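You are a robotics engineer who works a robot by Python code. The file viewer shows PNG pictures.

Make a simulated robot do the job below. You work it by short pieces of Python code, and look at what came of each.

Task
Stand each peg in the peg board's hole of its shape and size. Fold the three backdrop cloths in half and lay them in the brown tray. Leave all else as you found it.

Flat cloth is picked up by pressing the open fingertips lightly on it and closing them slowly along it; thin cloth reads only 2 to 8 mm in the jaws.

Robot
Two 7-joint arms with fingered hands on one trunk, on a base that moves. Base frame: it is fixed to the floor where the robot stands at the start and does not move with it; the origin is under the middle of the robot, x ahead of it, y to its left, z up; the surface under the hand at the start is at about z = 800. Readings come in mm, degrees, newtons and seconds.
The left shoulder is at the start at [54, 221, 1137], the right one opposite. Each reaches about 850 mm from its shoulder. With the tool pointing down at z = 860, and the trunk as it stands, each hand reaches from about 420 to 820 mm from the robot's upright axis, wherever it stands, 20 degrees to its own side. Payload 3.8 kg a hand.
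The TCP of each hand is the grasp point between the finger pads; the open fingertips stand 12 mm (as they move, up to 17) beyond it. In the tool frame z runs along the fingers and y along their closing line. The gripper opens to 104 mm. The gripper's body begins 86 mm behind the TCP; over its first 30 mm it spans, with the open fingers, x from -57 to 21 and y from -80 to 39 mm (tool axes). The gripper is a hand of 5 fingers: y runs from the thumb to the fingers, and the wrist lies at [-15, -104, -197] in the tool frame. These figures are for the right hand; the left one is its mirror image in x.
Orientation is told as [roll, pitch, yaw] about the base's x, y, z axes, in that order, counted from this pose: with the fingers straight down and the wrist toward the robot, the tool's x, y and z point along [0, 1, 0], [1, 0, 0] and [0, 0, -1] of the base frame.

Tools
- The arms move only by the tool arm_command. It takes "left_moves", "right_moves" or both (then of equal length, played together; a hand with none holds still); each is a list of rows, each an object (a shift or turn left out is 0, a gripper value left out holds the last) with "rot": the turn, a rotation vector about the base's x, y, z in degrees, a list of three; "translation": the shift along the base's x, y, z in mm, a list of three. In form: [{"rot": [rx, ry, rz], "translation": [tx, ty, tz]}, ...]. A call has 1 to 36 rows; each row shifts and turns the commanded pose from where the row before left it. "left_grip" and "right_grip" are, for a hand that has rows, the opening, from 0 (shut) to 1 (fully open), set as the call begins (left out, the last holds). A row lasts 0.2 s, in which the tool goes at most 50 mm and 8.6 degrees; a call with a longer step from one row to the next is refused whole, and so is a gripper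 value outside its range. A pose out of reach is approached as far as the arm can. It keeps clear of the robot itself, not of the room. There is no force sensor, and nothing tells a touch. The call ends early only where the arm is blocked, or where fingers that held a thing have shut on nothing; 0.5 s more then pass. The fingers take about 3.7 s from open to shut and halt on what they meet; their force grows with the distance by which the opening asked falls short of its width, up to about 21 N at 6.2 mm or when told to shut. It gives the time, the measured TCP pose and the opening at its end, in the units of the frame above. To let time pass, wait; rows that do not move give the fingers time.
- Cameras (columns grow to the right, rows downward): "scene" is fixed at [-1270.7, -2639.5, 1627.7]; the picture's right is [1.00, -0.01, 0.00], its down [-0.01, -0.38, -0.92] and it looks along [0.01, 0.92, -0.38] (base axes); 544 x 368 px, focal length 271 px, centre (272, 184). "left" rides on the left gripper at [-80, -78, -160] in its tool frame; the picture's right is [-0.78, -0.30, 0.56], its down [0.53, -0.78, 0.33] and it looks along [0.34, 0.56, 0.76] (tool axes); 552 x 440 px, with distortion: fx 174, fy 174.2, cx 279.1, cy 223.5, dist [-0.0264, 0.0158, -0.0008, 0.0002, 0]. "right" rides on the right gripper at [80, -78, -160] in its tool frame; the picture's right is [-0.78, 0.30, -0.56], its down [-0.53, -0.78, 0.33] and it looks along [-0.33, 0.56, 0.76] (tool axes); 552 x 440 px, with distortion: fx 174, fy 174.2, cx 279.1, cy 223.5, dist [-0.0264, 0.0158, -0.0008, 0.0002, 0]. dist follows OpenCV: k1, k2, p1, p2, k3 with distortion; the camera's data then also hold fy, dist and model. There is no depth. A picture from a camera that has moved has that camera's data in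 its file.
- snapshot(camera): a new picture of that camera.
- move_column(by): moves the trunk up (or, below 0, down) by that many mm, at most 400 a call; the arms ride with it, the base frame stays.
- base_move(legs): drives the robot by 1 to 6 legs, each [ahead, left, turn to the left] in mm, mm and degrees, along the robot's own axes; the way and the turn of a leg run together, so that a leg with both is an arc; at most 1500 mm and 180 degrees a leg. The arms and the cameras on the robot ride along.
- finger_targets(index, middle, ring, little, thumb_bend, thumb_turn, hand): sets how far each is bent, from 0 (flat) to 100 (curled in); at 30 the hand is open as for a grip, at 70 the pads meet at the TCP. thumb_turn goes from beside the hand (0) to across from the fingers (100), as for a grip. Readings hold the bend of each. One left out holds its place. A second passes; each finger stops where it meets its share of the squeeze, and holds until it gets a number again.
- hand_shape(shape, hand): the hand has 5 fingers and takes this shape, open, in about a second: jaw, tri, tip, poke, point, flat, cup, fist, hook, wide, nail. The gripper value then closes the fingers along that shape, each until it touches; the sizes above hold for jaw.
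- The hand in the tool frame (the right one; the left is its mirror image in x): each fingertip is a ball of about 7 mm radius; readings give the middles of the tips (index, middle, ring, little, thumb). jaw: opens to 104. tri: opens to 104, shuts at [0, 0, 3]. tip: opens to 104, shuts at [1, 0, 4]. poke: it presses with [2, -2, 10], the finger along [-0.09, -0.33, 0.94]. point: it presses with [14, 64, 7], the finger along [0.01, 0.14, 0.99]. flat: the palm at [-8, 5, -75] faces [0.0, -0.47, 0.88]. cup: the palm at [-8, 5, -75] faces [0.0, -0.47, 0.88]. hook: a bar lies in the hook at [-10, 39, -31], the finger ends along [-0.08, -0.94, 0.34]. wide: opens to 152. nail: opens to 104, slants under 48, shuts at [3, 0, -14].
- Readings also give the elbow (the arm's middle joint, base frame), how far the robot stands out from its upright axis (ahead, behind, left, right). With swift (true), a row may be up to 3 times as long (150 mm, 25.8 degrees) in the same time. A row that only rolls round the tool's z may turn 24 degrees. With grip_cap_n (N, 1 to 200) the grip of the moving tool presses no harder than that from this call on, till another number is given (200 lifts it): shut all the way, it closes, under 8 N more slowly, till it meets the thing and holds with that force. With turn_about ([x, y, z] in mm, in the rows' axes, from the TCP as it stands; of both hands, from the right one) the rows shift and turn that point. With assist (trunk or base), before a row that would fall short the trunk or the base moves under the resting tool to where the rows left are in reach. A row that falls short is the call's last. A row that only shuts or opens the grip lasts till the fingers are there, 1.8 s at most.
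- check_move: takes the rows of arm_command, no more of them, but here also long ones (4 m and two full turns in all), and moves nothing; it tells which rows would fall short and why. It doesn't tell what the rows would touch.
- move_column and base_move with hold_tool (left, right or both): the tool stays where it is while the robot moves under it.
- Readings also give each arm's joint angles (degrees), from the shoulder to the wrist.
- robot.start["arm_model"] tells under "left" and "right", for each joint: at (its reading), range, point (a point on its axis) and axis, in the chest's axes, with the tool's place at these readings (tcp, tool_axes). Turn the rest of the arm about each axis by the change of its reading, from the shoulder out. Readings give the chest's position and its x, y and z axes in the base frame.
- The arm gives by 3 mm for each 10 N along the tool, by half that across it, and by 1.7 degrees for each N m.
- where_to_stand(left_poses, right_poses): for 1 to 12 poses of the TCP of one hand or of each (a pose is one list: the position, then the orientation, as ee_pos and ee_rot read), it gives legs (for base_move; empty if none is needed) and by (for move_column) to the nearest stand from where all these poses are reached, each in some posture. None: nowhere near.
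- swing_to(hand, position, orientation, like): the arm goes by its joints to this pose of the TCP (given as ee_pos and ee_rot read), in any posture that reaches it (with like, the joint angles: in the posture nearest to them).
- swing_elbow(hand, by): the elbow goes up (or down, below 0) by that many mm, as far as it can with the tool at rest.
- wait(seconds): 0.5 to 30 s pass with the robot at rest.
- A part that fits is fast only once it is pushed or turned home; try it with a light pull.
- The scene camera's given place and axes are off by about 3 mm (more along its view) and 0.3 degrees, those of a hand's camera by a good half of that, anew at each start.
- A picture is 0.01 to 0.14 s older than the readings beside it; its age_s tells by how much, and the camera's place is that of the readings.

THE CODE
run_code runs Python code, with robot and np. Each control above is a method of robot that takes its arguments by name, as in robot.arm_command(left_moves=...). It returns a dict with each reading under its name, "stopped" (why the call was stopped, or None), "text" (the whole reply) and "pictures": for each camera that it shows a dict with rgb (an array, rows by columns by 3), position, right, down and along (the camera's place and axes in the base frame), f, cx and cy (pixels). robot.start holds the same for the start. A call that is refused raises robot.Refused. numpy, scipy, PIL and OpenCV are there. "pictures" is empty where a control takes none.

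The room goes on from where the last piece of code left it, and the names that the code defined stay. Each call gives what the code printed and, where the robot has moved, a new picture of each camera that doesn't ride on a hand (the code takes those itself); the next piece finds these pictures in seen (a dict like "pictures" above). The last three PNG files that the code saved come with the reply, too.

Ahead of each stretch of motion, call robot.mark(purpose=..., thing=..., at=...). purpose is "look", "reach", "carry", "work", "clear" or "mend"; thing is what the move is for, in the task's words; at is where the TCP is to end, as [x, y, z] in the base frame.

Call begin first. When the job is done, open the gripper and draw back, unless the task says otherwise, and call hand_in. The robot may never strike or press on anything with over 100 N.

Request:
begin()

```text
The code runs in /workdir/runs/start0.
time: 0.0
left_ee_pos: [561.7, 228.2, 971.7]
left_ee_rot: [-0.1, -0.5, 0.1]
left_gripper_width: 103.7
left_shape: jaw
left_bend: [30.0, 30.0, 30.0, 30.0, 30.0, 97.0]
left_fingertips: [[-5.9, 57.8, 3.0], [10.7, 59.0, 4.3], [27.4, 60.2, 0.0], [43.5, 56.8, -19.2], [-0.1, -58.9, 2.8]]
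left_joint angles: [45.9, 25.9, -12.5, 110.4, 25.8, -102.7, 20.2]
left_elbow: [237.0, 343.1, 943.0]
right_ee_pos: [527.8, -209.1, 993.0]
right_ee_rot: [0.0, -0.1, -0.5]
right_gripper_width: 103.7
right_shape: jaw
right_bend: [30.0, 30.0, 30.0, 30.0, 30.0, 97.0]
right_fingertips: [[6.4, 58.6, 2.5], [-11.7, 59.0, 3.6], [-28.0, 58.6, -0.2], [-42.5, 56.8, -18.2], [0.4, -58.7, 1.8]]
right_joint angles: [71.6, 57.3, -49.7, 117.7, -124.9, 88.1, -130.4]
right_elbow: [220.0, -454.9, 1072.9]
trunk travel left (down, up): [-216.0, 240.0]
robot x, y, heading: [2.2, 0.7, -0.0]
stands out: [640.0, 320.0, 410.0, 530.0]
chest position: [14.2, 0.2, 1142.8]
chest axes: [[0.9884, 0.0, -0.1521], [0.0, 1.0, 0.0], [0.1521, 0.0, 0.9884]]
at 0 s; pictures: scene
```

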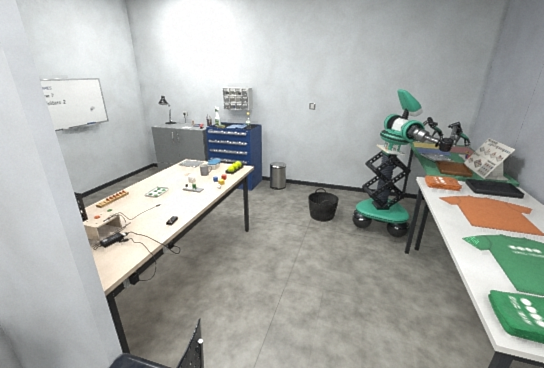

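```python
from PIL import Image
import cv2, json
print(robot.start.keys())
print(robot.start['arm_model'])
def save(p,name,scale=2):
    im=Image.fromarray(p['rgb']); im=im.resize((im.width*scale,im.height*scale),Image.LANCZOS); im.save(name)
P={}
for c in ['scene','left','right']:
    r=robot.snapshot(camera=c); P[c]=r['pictures'][c]
    print({k:v for k,v in P[c].items() if k!='rgb'})
save(P['scene'],'scene.png',3);save(P['left'],'left.png');save(P['right'],'right.png')
```

```text
dict_keys(['stopped', 'text', 'time', 'left_ee_pos', 'left_ee_rot', 'left_gripper_width', 'left_shape', 'left_bend', 'left_fingertips', 'left_joint angles', 'left_elbow', 'right_ee_pos', 'right_ee_rot', 'right_gripper_width', 'right_shape', 'right_bend', 'right_fingertips', 'right_joint angles', 'right_elbow', 'trunk travel left (down, up)', 'robot x, y, heading', 'stands out', 'chest position', 'chest axes', 'pictures', 'arm_model'])
{'left': {'at': [45.88, 25.89, -12.46, 110.4, 25.78, -102.7, 20.17], 'range': [[-66.0, 170.0], [-23.0, 147.0], [-147.0, 147.0], [2.0, 144.0], [-164.0, 164.0], [-115.0, 115.0], [-172.0, 172.0]], 'point': [[39.7, 152.1, 0.2], [39.7, 221.1, 0.2], [96.2, 259.4, -54.6], [250.4, 342.9, -163.8], [325.9, 317.9, -89.2], [431.9, 243.4, 92.3], [471.6, 243.4, 54.3]], 'axis': [[0.0, -1.0, 0.0], [0.696, 0.0, 0.718], [-0.646, -0.4366, 0.6262], [0.156, -0.8784, -0.4517], [-0.4752, 0.3341, -0.814], [-0.2362, -0.9396, -0.2478], [-0.7224, -0.0007, 0.6915]], 'slides': [False, False, False, False, False, False, False], 'tcp': [566.7, 228.5, -85.5], 'tool_axes': [[-0.0023, 1.0, -0.0014], [0.987, 0.0025, 0.1608], [0.1608, -0.001, -0.987]]}, 'right': {'at': [71.59, 57.28, -49.72, 117.65, -124.93, 88.1, -130.44], 'range': [[-66.0, 170.0], [-23.0, 147.0], [-147.0, 147.0], [2.0, 144.0],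 [-164.0, 164.0], [-115.0, 115.0], [-172.0, 172.0]], 'point': [[39.7, -152.1, 0.2], [39.7, -221.1, 0.2], [84.6, -294.8, -14.7], [213.5, -454.6, -37.4], [288.7, -391.6, 10.3], [396.2, -223.1, 109.1], [435.7, -223.4, 70.8]], 'axis': [[0.0, -1.0, 0.0], [-0.3155, 0.0, -0.9489], [0.5129, -0.8413, -0.1705], [-0.2755, -0.3495, 0.8955], [0.4822, 0.7557, 0.4432], [-0.5241, 0.6542, -0.5453], [0.7176, -0.0056, -0.6964]], 'slides': [False, False, False, False, False, False, False], 'tcp': [529.9, -209.1, -69.7], 'tool_axes': [[0.0091, 1.0, 0.0014], [0.988, -0.0092, 0.154], [0.154, -0.0001, -0.9881]]}}
{'position': array([-1270.7, -2639.5,  1627.7]), 'right': array([ 0.9999, -0.014 ,  0.    ]), 'down': array([-0.0053, -0.3804, -0.9248]), 'along': array([ 0.0129,  0.9247, -0.3804]), 'f': 271.0, 'cx': 272.0, 'cy': 184.0, 'age_s': 0.044}
{'position': array([ 483.1,  147.9, 1131.7]), 'right': array([-0.2874, -0.7777, -0.5592]), 'down': array([-0.7753,  0.5316, -0.3409]), 'along': array([ 0.5624,  0.3356, -0.7558]), 'f': 174.0, 'cx': 279.1, 'cy': 223.5, 'fy': 174.2, 'dist': array([-0.0264,  0.0158, -0.0008,  0.0002,  0.    ]), 'model': 'radial', 'age_s': 0.03}
{'position': array([ 451.2, -128.6, 1153.4]), 'right': array([ 0.2877, -0.7786,  0.5577]), 'down': array([-0.78  , -0.5284, -0.3353]), 'along': array([ 0.5557, -0.3385, -0.7593]), 'f': 174.0, 'cx': 279.1, 'cy': 223.5, 'fy': 174.2, 'dist': array([-0.0264,  0.0158, -0.0008,  0.0002,  0.    ]), 'model': 'radial', 'age_s': 0.036}
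at 0 s; pictures: scene.png, left.png, right.png
```

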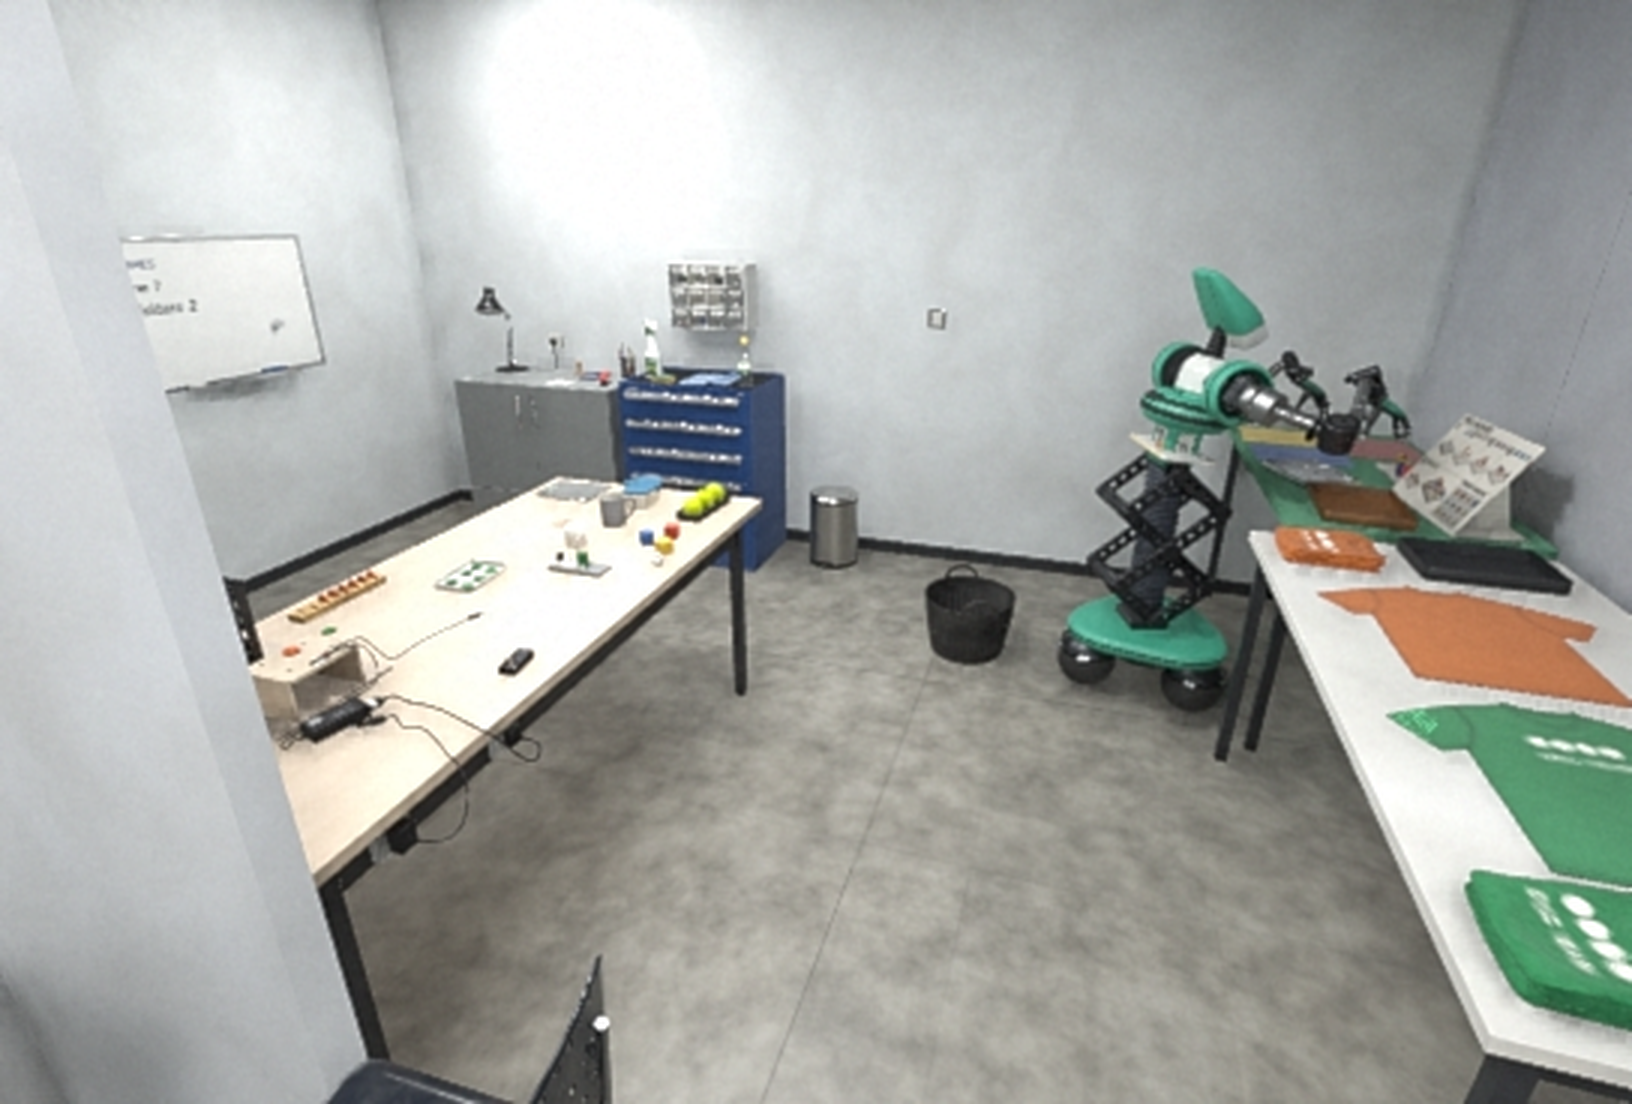

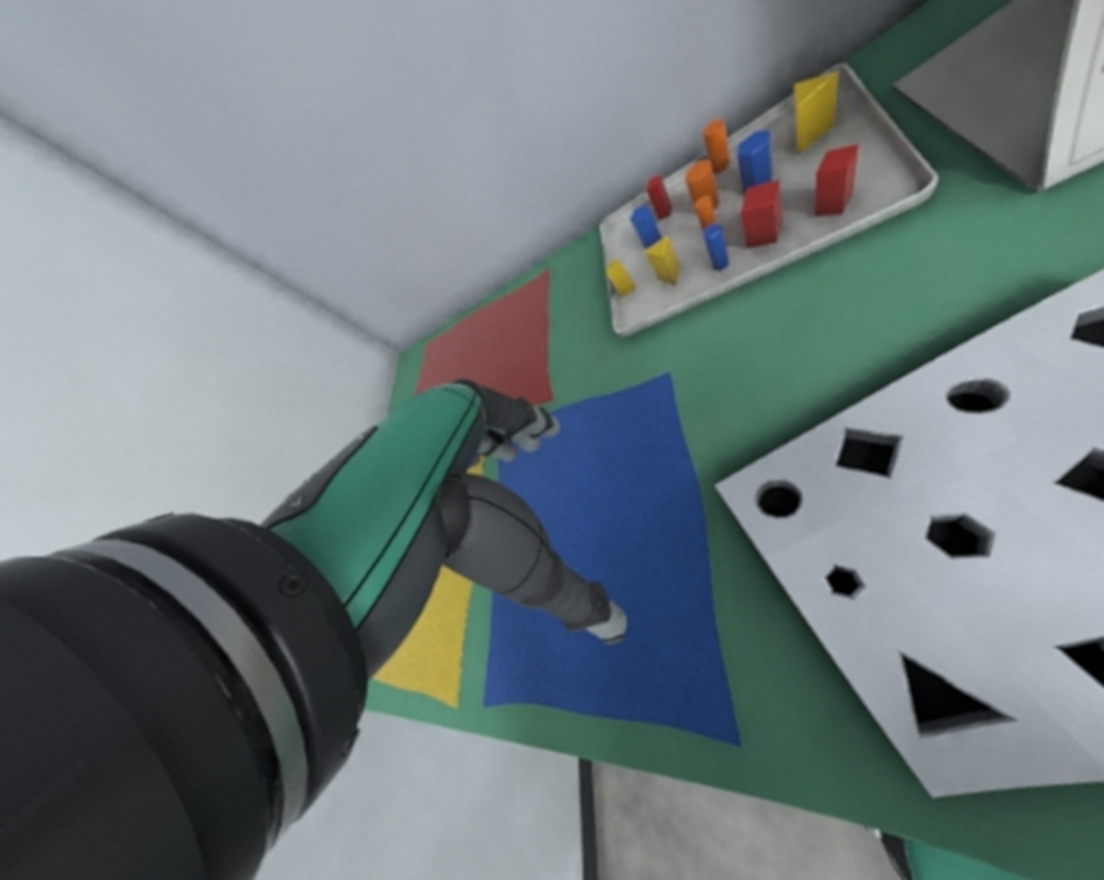

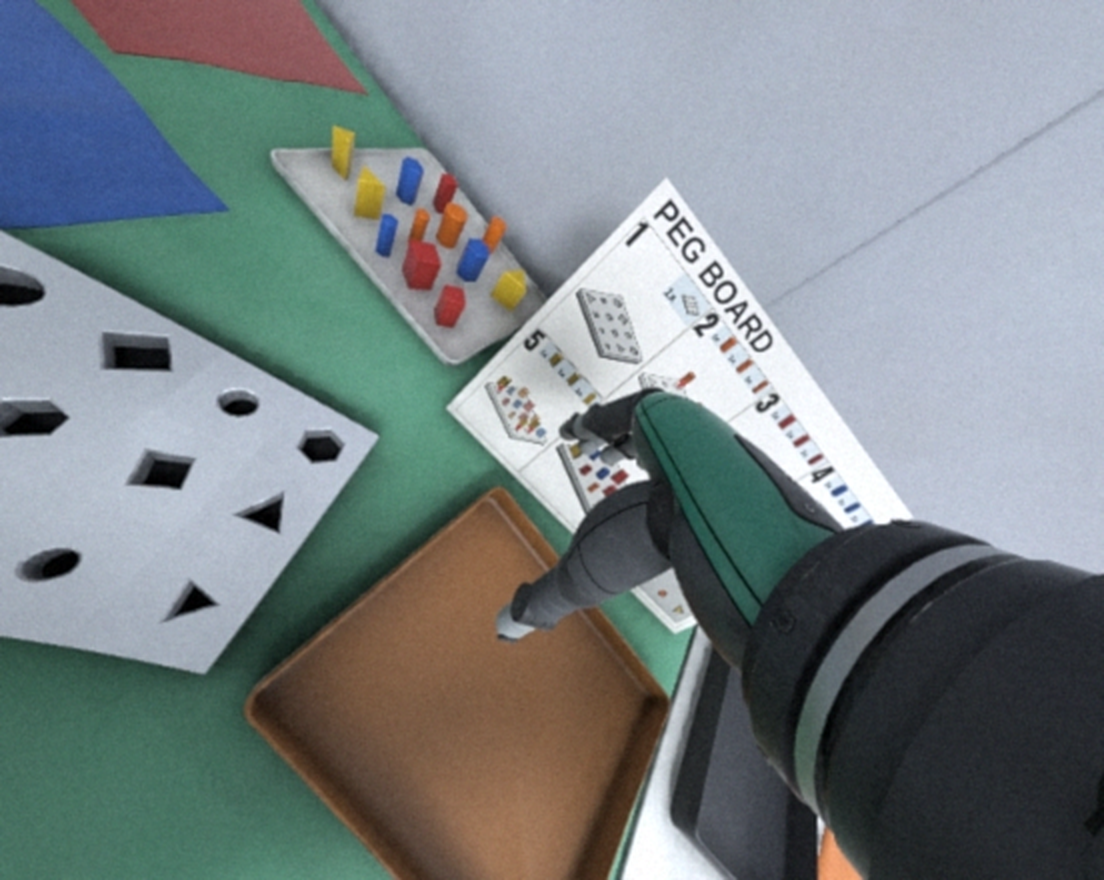

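```python
from PIL import ImageDraw
def Kd(p):
    K=np.array([[p['f'],0,p['cx']],[0,p.get('fy',p['f']),p['cy']],[0,0,1.]])
    return K,np.array(p.get('dist',np.zeros(5)),float)
def Rc(p): return np.array([p['right'],p['down'],p['along']],float)
def proj(p,X):
    X=np.asarray(X,float); sh=X.shape[:-1]; X=X.reshape(-1,3)
    c=(X-p['position'])@Rc(p).T
    K,d=Kd(p); z=np.maximum(c[:,2],1e-3)
    x=c[:,0]/z;y=c[:,1]/z;r2=x*x+y*y
    f=1+d[0]*r2+d[1]*r2*r2+d[4]*r2**3
    xd=x*f+2*d[2]*x*y+d[3]*(r2+2*x*x); yd=y*f+d[2]*(r2+2*y*y)+2*d[3]*x*y
    uv=np.stack([K[0,0]*xd+K[0,2],K[1,1]*yd+K[1,2]],-1)
    uv[c[:,2]<1]=-1e4
    return uv.reshape(sh+(2,))
def ray(p,uv):
    uv=np.asarray(uv,float); sh=uv.shape[:-1]; uv=uv.reshape(-1,2)
    K,d=Kd(p)
    xd=(uv[:,0]-K[0,2])/K[0,0]; yd=(uv[:,1]-K[1,2])/K[1,1]
    x=xd.copy();y=yd.copy()
    for i in range(40):
        r2=x*x+y*y;f=1+d[0]*r2+d[1]*r2*r2+d[4]*r2**3
        dx=2*d[2]*x*y+d[3]*(r2+2*x*x);dy=d[2]*(r2+2*y*y)+2*d[3]*x*y
        x=.5*x+.5*(xd-dx)/f;y=.5*y+.5*(yd-dy)/f
    v=np.stack([x,y,np.ones_like(x)],-1)@Rc(p)
    v/=np.linalg.norm(v,axis=1)[:,None]
    return v.reshape(sh+(3,))
def onz(p,uv,z):
    v=ray(p,uv); t=(z-p['position'][2])/v[...,2]
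    return p['position']+v*t[...,None]
def tri(obs):
    A=np.zeros((3,3));b=np.zeros(3)
    for p,uv in obs:
        v=ray(p,uv);M=np.eye(3)-np.outer(v,v);A+=M;b+=M@p['position']
    X=np.linalg.solve(A,b)
    return X,[np.round(proj(p,X)-uv,1) for p,uv in obs]
def top(p,z,xr,yr,s=1.0,grid=50,name=None):
    # picture: up=+x, left=+y
    xs=np.arange(xr[1],xr[0],-1/s);ys=np.arange(yr[1],yr[0],-1/s)
    Y,X=np.meshgrid(ys,xs)
    uv=proj(p,np.stack([X,Y,np.full_like(X,z)],-1)).astype(np.float32)
    im=cv2.remap(p['rgb'],uv[...,0],uv[...,1],cv2.INTER_CUBIC)
    I=Image.fromarray(im)
    if grid:
        d=ImageDraw.Draw(I,'RGBA')
        for x in range(int(np.ceil(xr[0]/grid))*grid,int(xr[1])+1,grid):
            v=(xr[1]-x)*s;d.line([(0,v),(I.width,v)],fill=(255,255,255,50));d.text((2,v),str(x),fill=(255,255,0,255))
        for y in range(int(np.ceil(yr[0]/grid))*grid,int(yr[1])+1,grid):
            u=(yr[1]-y)*s;d.line([(u,0),(u,I.height)],fill=(255,255,255,50));d.text((u,2),str(y),fill=(255,255,0,255))
    if name:I.save(name)
    return I
def crop(p,box,s,name=None,step=10):
    I=Image.fromarray(p['rgb']).crop(box);I=I.resize((I.width*s,I.height*s),Image.BICUBIC)
    d=ImageDraw.Draw(I,'RGBA')
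    for u in range((box[0]//step+1)*step,box[2],step):
        x=(u-box[0]+.5)*s;d.line([(x,0),(x,6)],fill=(255,255,0,255));d.text((x-8,7),str(u),fill=(255,255,0,255))
    for v in range((box[1]//step+1)*step,box[3],step):
        y=(v-box[1]+.5)*s;d.line([(0,y),(6,y)],fill=(255,255,0,255));d.text((8,y-5),str(v),fill=(255,255,0,255))
    if name:I.save(name)
    return I
L0,R0,S0=P['left'],P['right'],P['scene']
top(L0,800,(250,1150),(-500,1100),1.0,name='tl.png');top(R0,800,(250,1150),(-700,900),1.0,name='tr.png')
crop(S0,(390,100,544,210),9,'cs.png')
```

```text
at 0 s; pictures: tl.png, tr.png, cs.png
```

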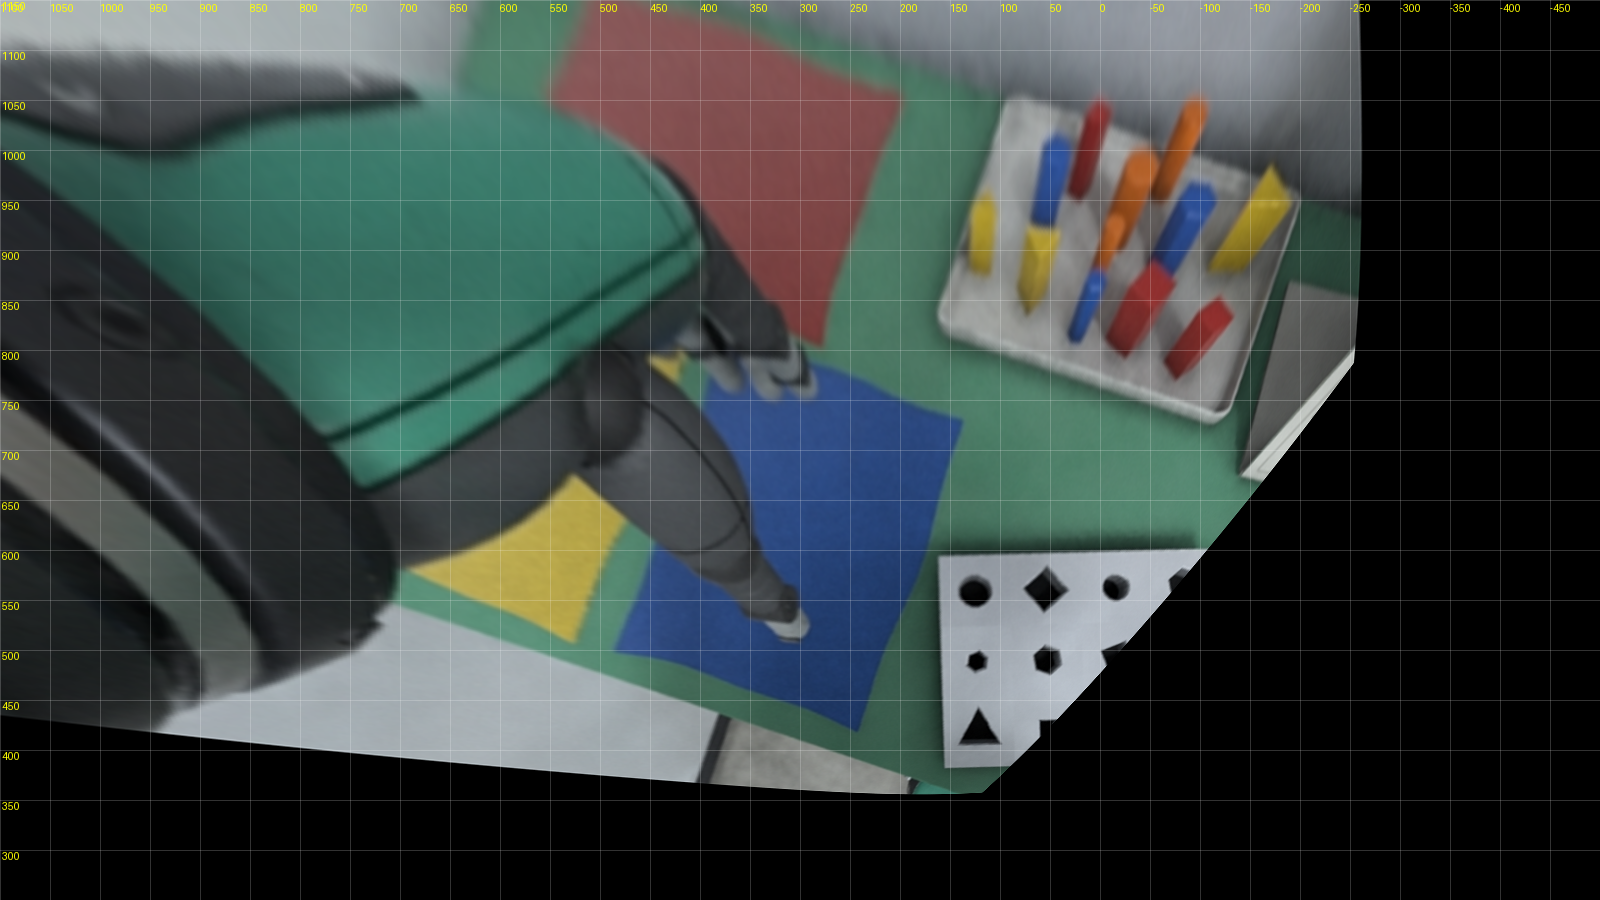

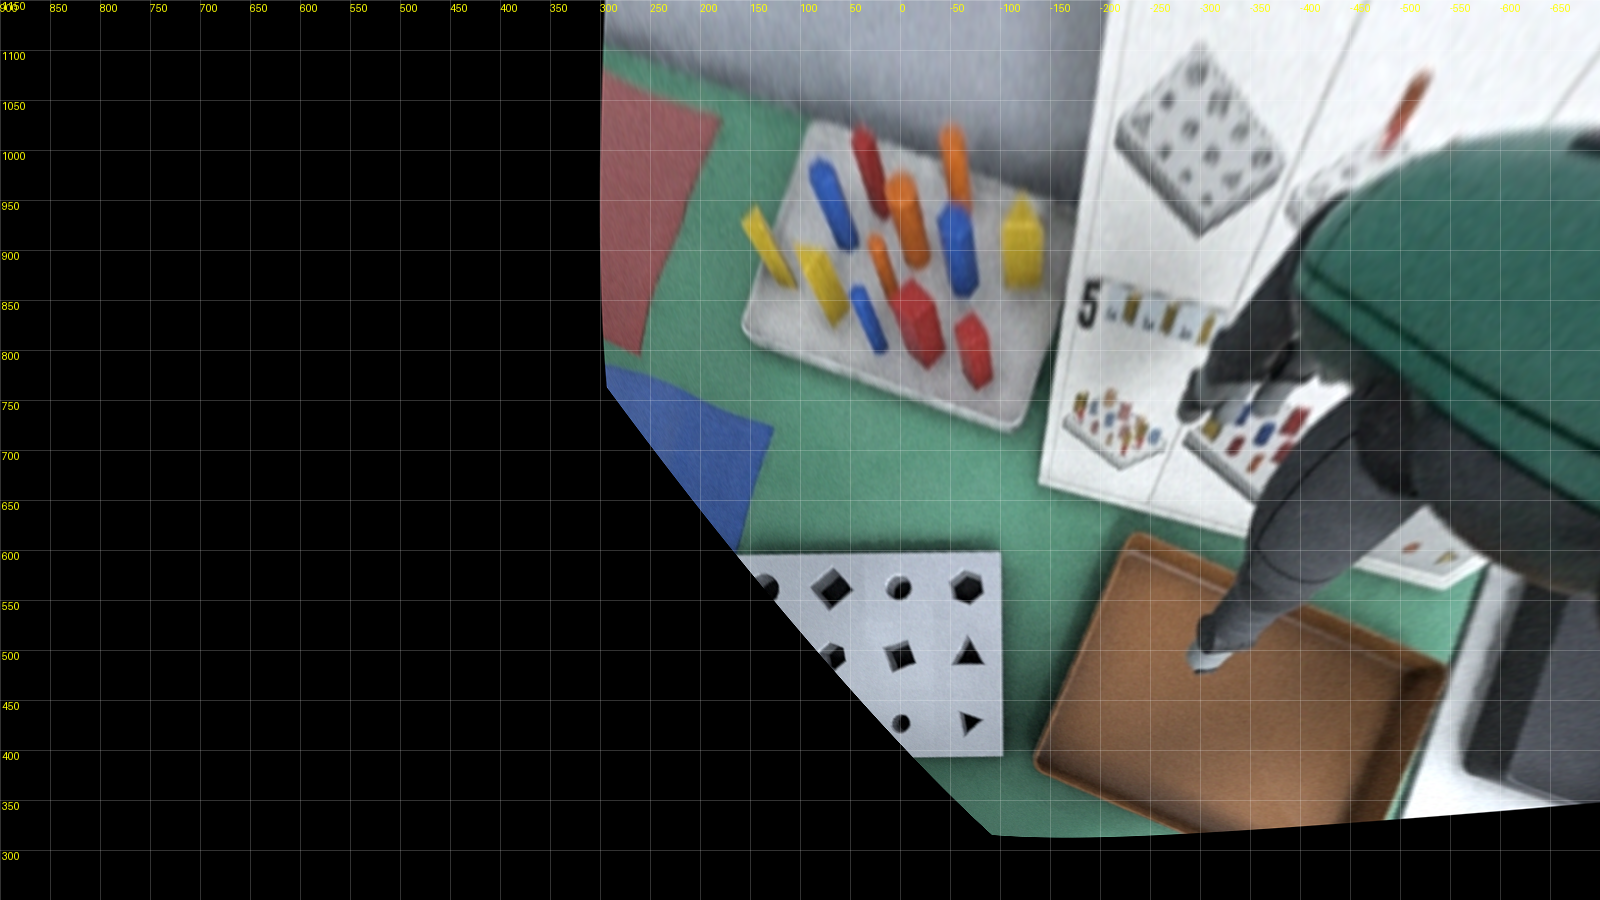

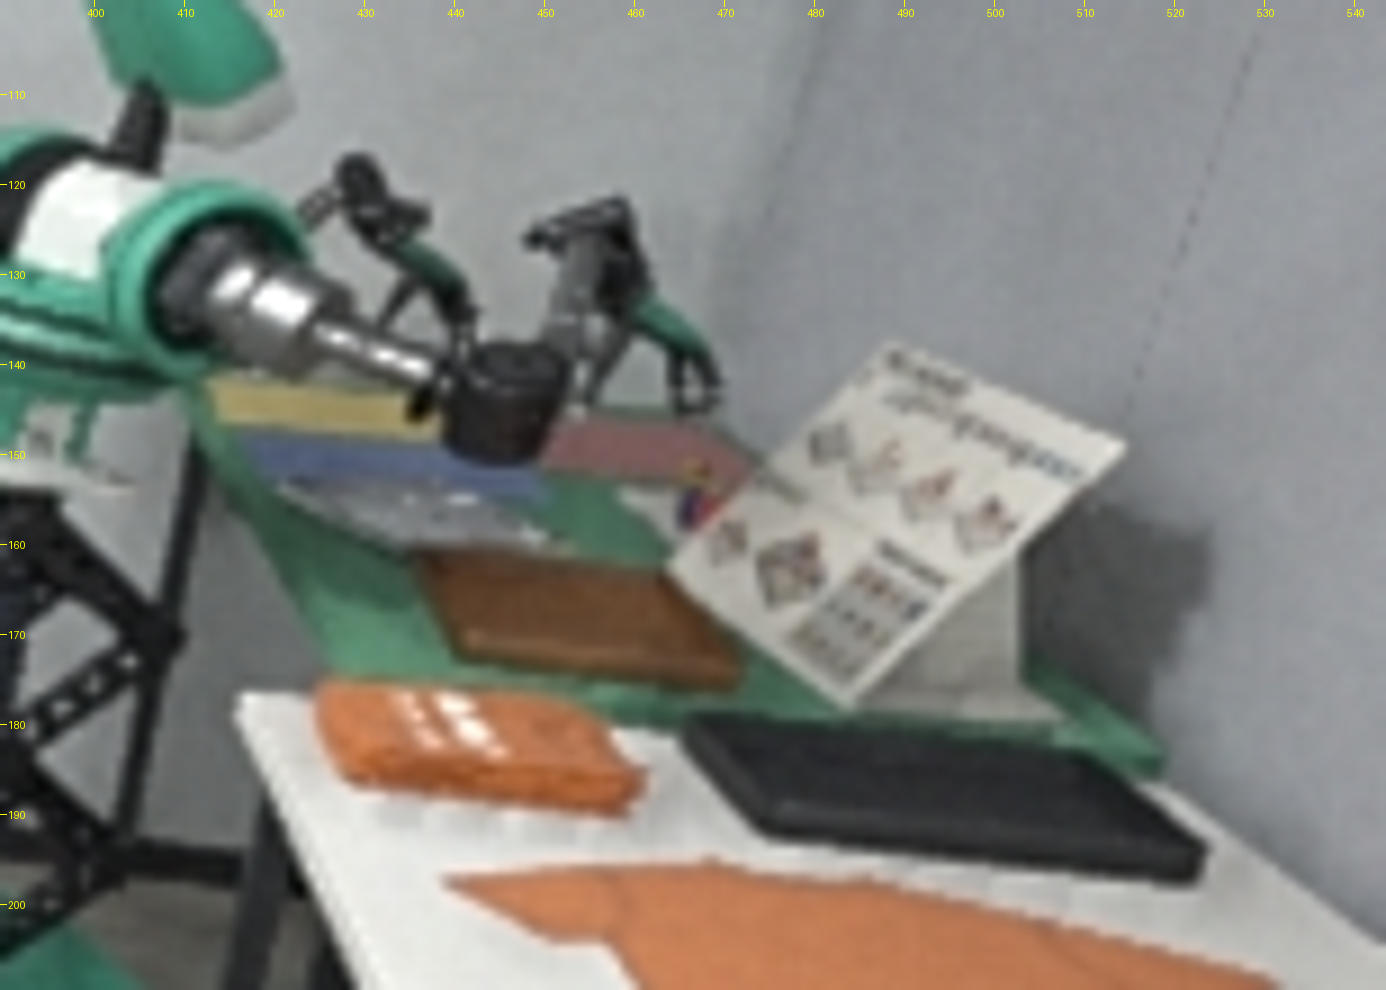

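```python
crop(L0,(290,20,480,175),8,'a.png');crop(R0,(125,50,285,190),9,'b.png');crop(R0,(215,80,470,325),5,'c.png')
```

```text
at 0 s; pictures: a.png, b.png, c.png
```

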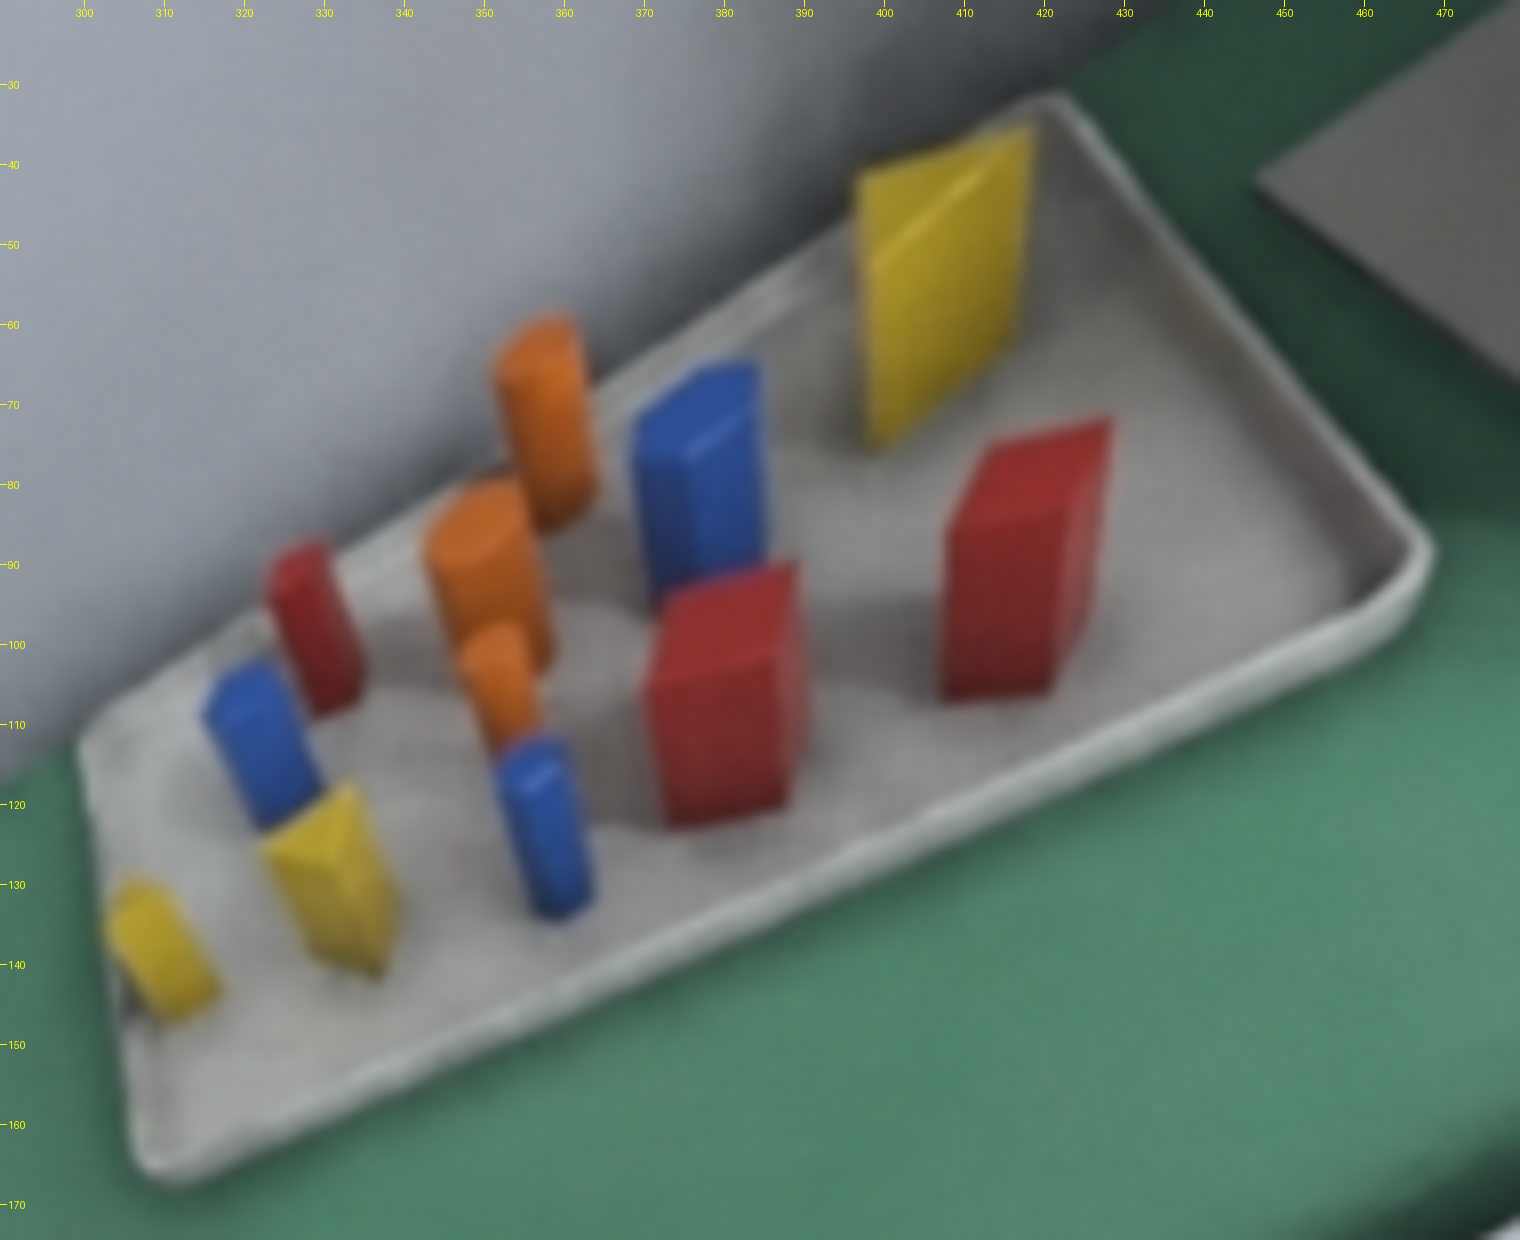

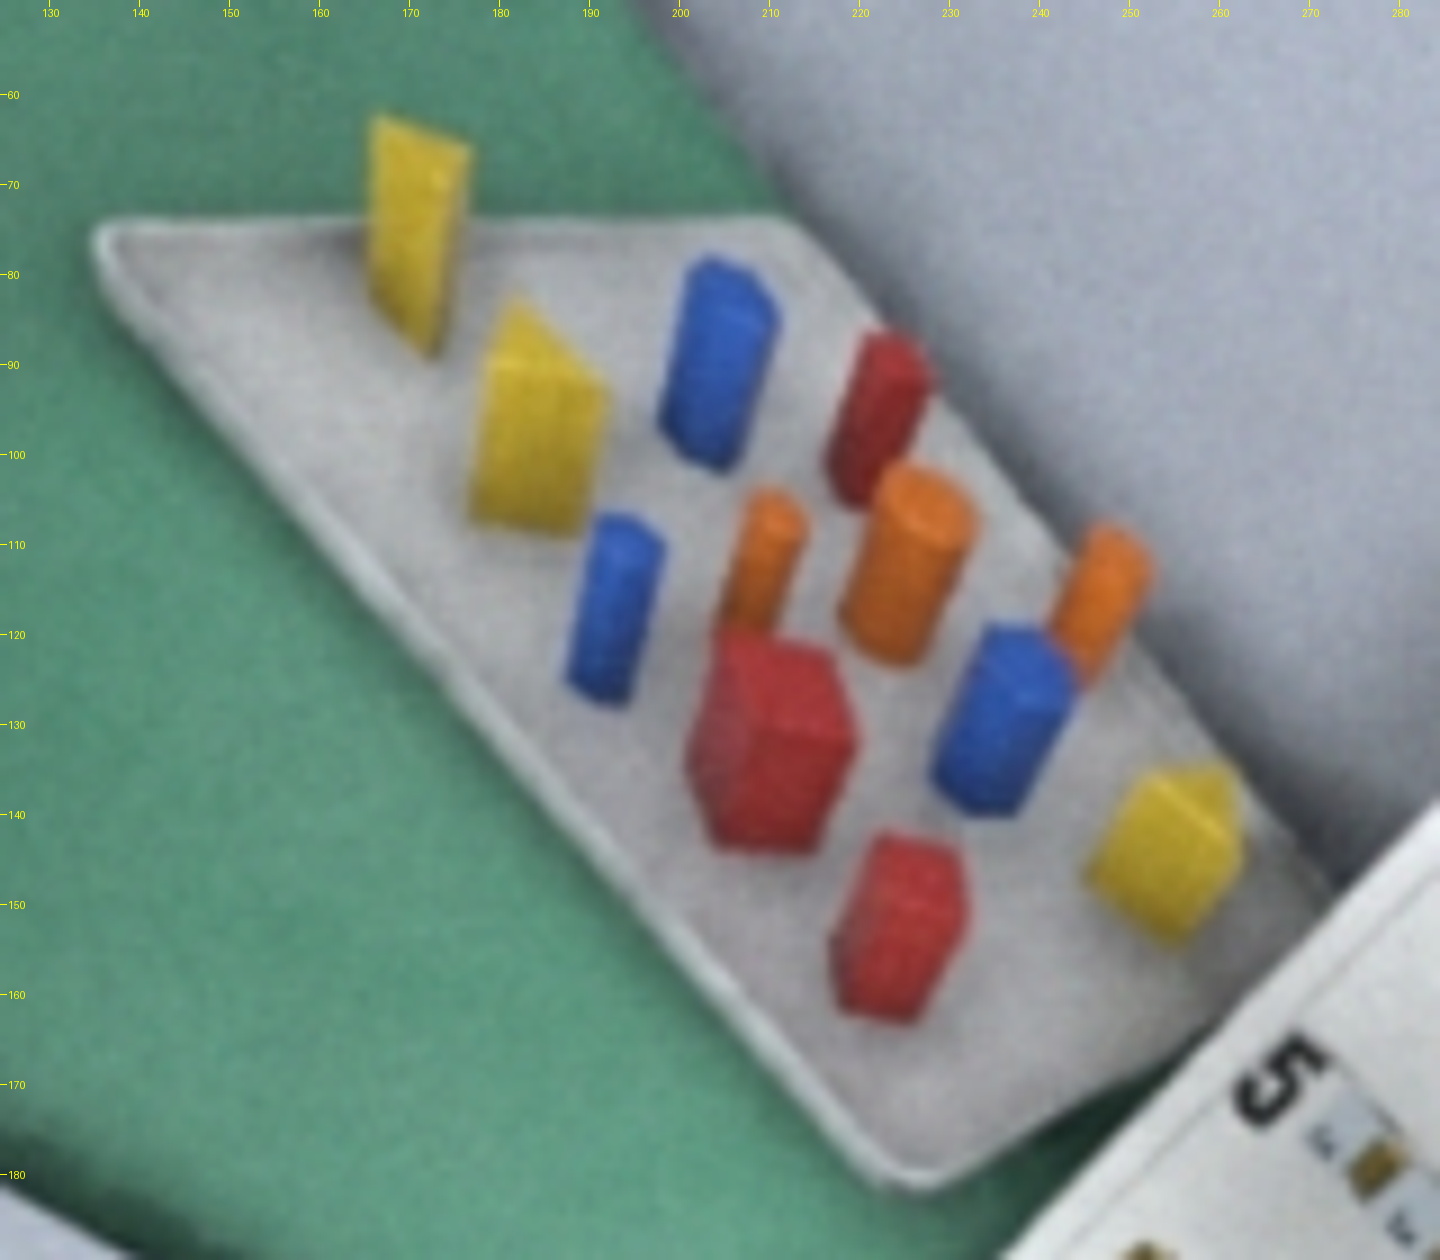

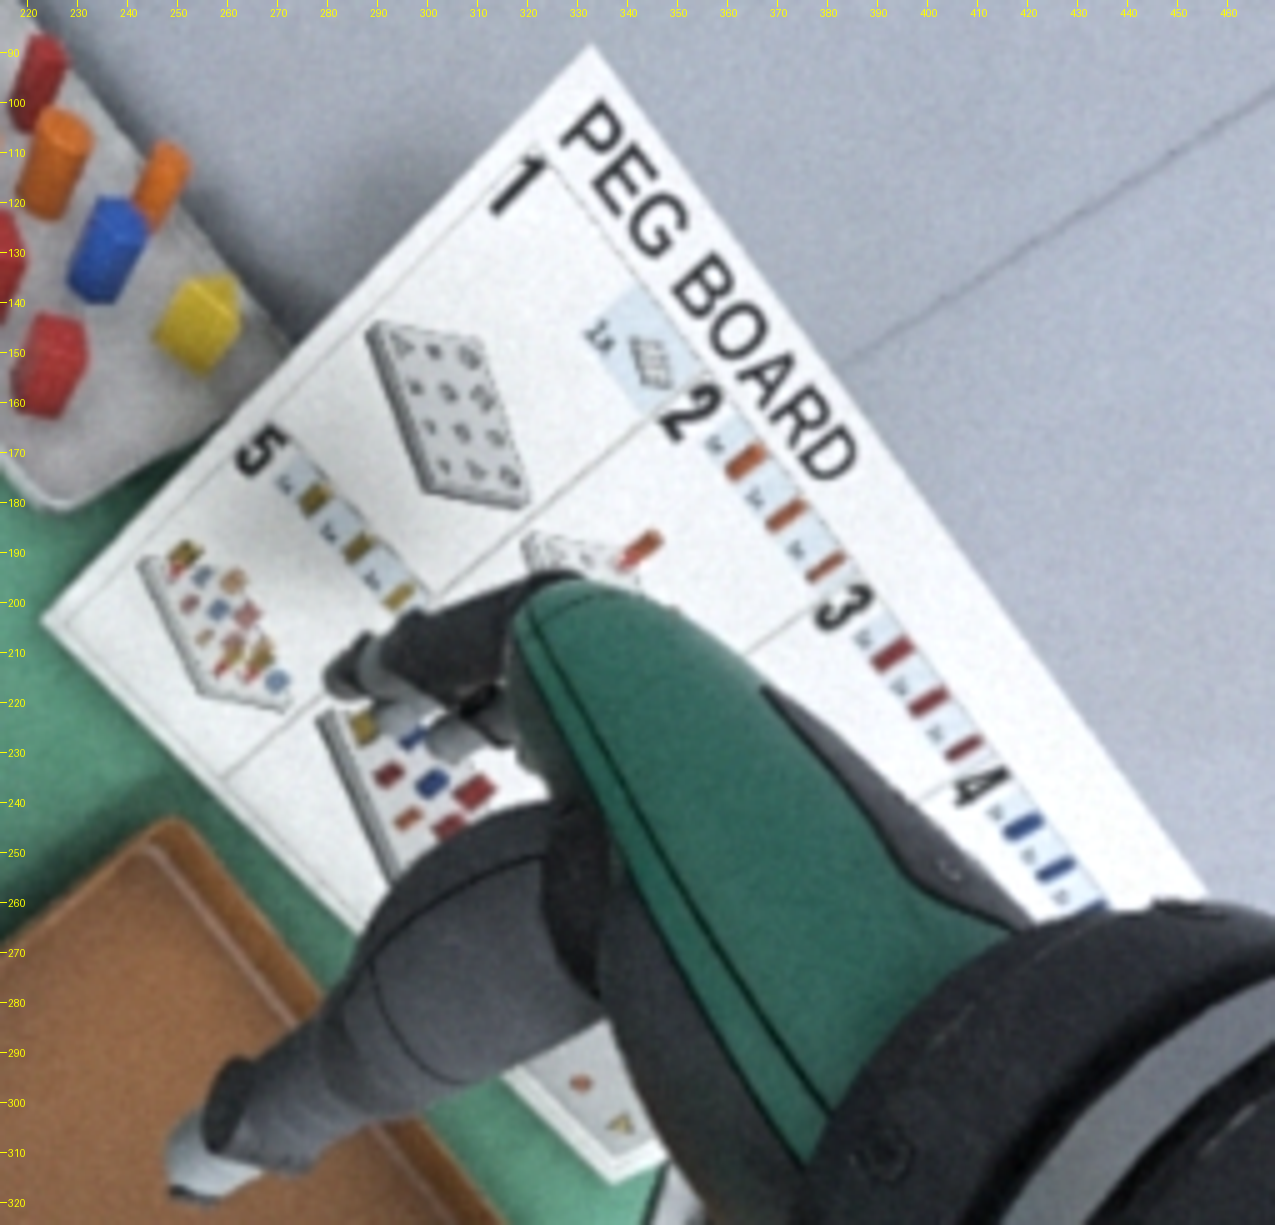

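```python
np.set_printoptions(precision=1,suppress=True,linewidth=160)
tops={'Y1':((306.5,133),(171.5,67)),'Y2':((329.2,123.8),(184.3,88.2)),'Y3':((405,43),(257.5,138.3)),
'B1':((355.7,114.8),(194.3,109.5)),'B2':((320.2,106),(205.7,82.7)),'B3':((376.5,70.7),(238.5,123.3)),
'R1':((326.3,90.7),(224.2,89.8)),'R2':((418.3,78.2),(226.5,146.7)),'R3':((379.7,97.5),(212,125.5)),
'O1':((351.6,100.7),(210.7,106.8)),'O2':((356.3,63.3),(248.8,111.2)),'O3':((349,84.7),(227.3,105.5))}
T0={}
for k,(a,b) in tops.items():
    X,e=tri([(L0,np.array(a)),(R0,np.array(b))]);T0[k]=X;print(k,X,e)
print('blue corner',tri([(L0,np.array([335,186.5])),(R0,np.array([114,104.8]))]))
print('red corner',tri([(L0,np.array([275,135])),(R0,np.array([183.5,46.5]))]))
print('red corner2',tri([(L0,np.array([276,199.5])),(R0,np.array([57,25.5]))]))
print('R3 foot',tri([(L0,np.array([388,120.5])),(R0,np.array([214.5,144.3]))]))
crop(L0,(345,120,552,410),5,'a.png');crop(R0,(0,100,200,350),6,'b.png')
```

```text
Y1 [882.8 119.4 837.8] [array([1. , 1.4]), array([ 0.7, -1.8])]
Y2 [849.9  69.6 840.8] [array([1. , 1.5]), array([ 0.8, -1.7])]
Y3 [ 877.2 -119.8  848.4] [array([1.5, 3.5]), array([ 1.4, -2.3])]
B1 [813.1  23.6 843.1] [array([1.2, 2. ]), array([ 1. , -1.9])]
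B2 [920.5  56.6 843.1] [array([1.4, 2.1]), array([ 1. , -2.4])]
B3 [875.1 -61.1 846.5] [array([1.3, 2.6]), array([ 1.2, -2.1])]
R1 [956.   21.4 840.9] [array([1.5, 2.4]), array([ 1.1, -2.4])]
R2 [778.  -75.9 847.6] [array([1.5, 2.9]), array([ 1.3, -2.1])]
R3 [805.7 -23.9 845.3] [array([1.3, 2.2]), array([ 1.1, -1.9])]
O1 [856.7   7.7 843.9] [array([1.2, 2. ]), array([ 1. , -1.9])]
O2 [951.2 -58.9 844.4] [array([1.3, 2.5]), array([ 1.1, -2. ])]
O3 [903.1 -13.6 846. ] [array([1.4, 2.5]), array([ 1.1, -2.3])]
blue corner (array([734.8, 136.7, 786.5]), [array([0.4, 0.7]), array([ 0.5, -0.7])])
red corner (array([1070.6,  198.3,  781.1]), [array([0.7, 0.9]), array([ 0.4, -1.5])])
red corner2 (array([820.6, 286.9, 778.4]), [array([0.5, 0.7]), array([ 0.5, -1.3])])
R3 foot (array([818.7, -39.1, 776.4]), [array([-0.7, -1.4]), array([-0.8,  1.1])])
at 0 s; pictures: a.png, b.png
```

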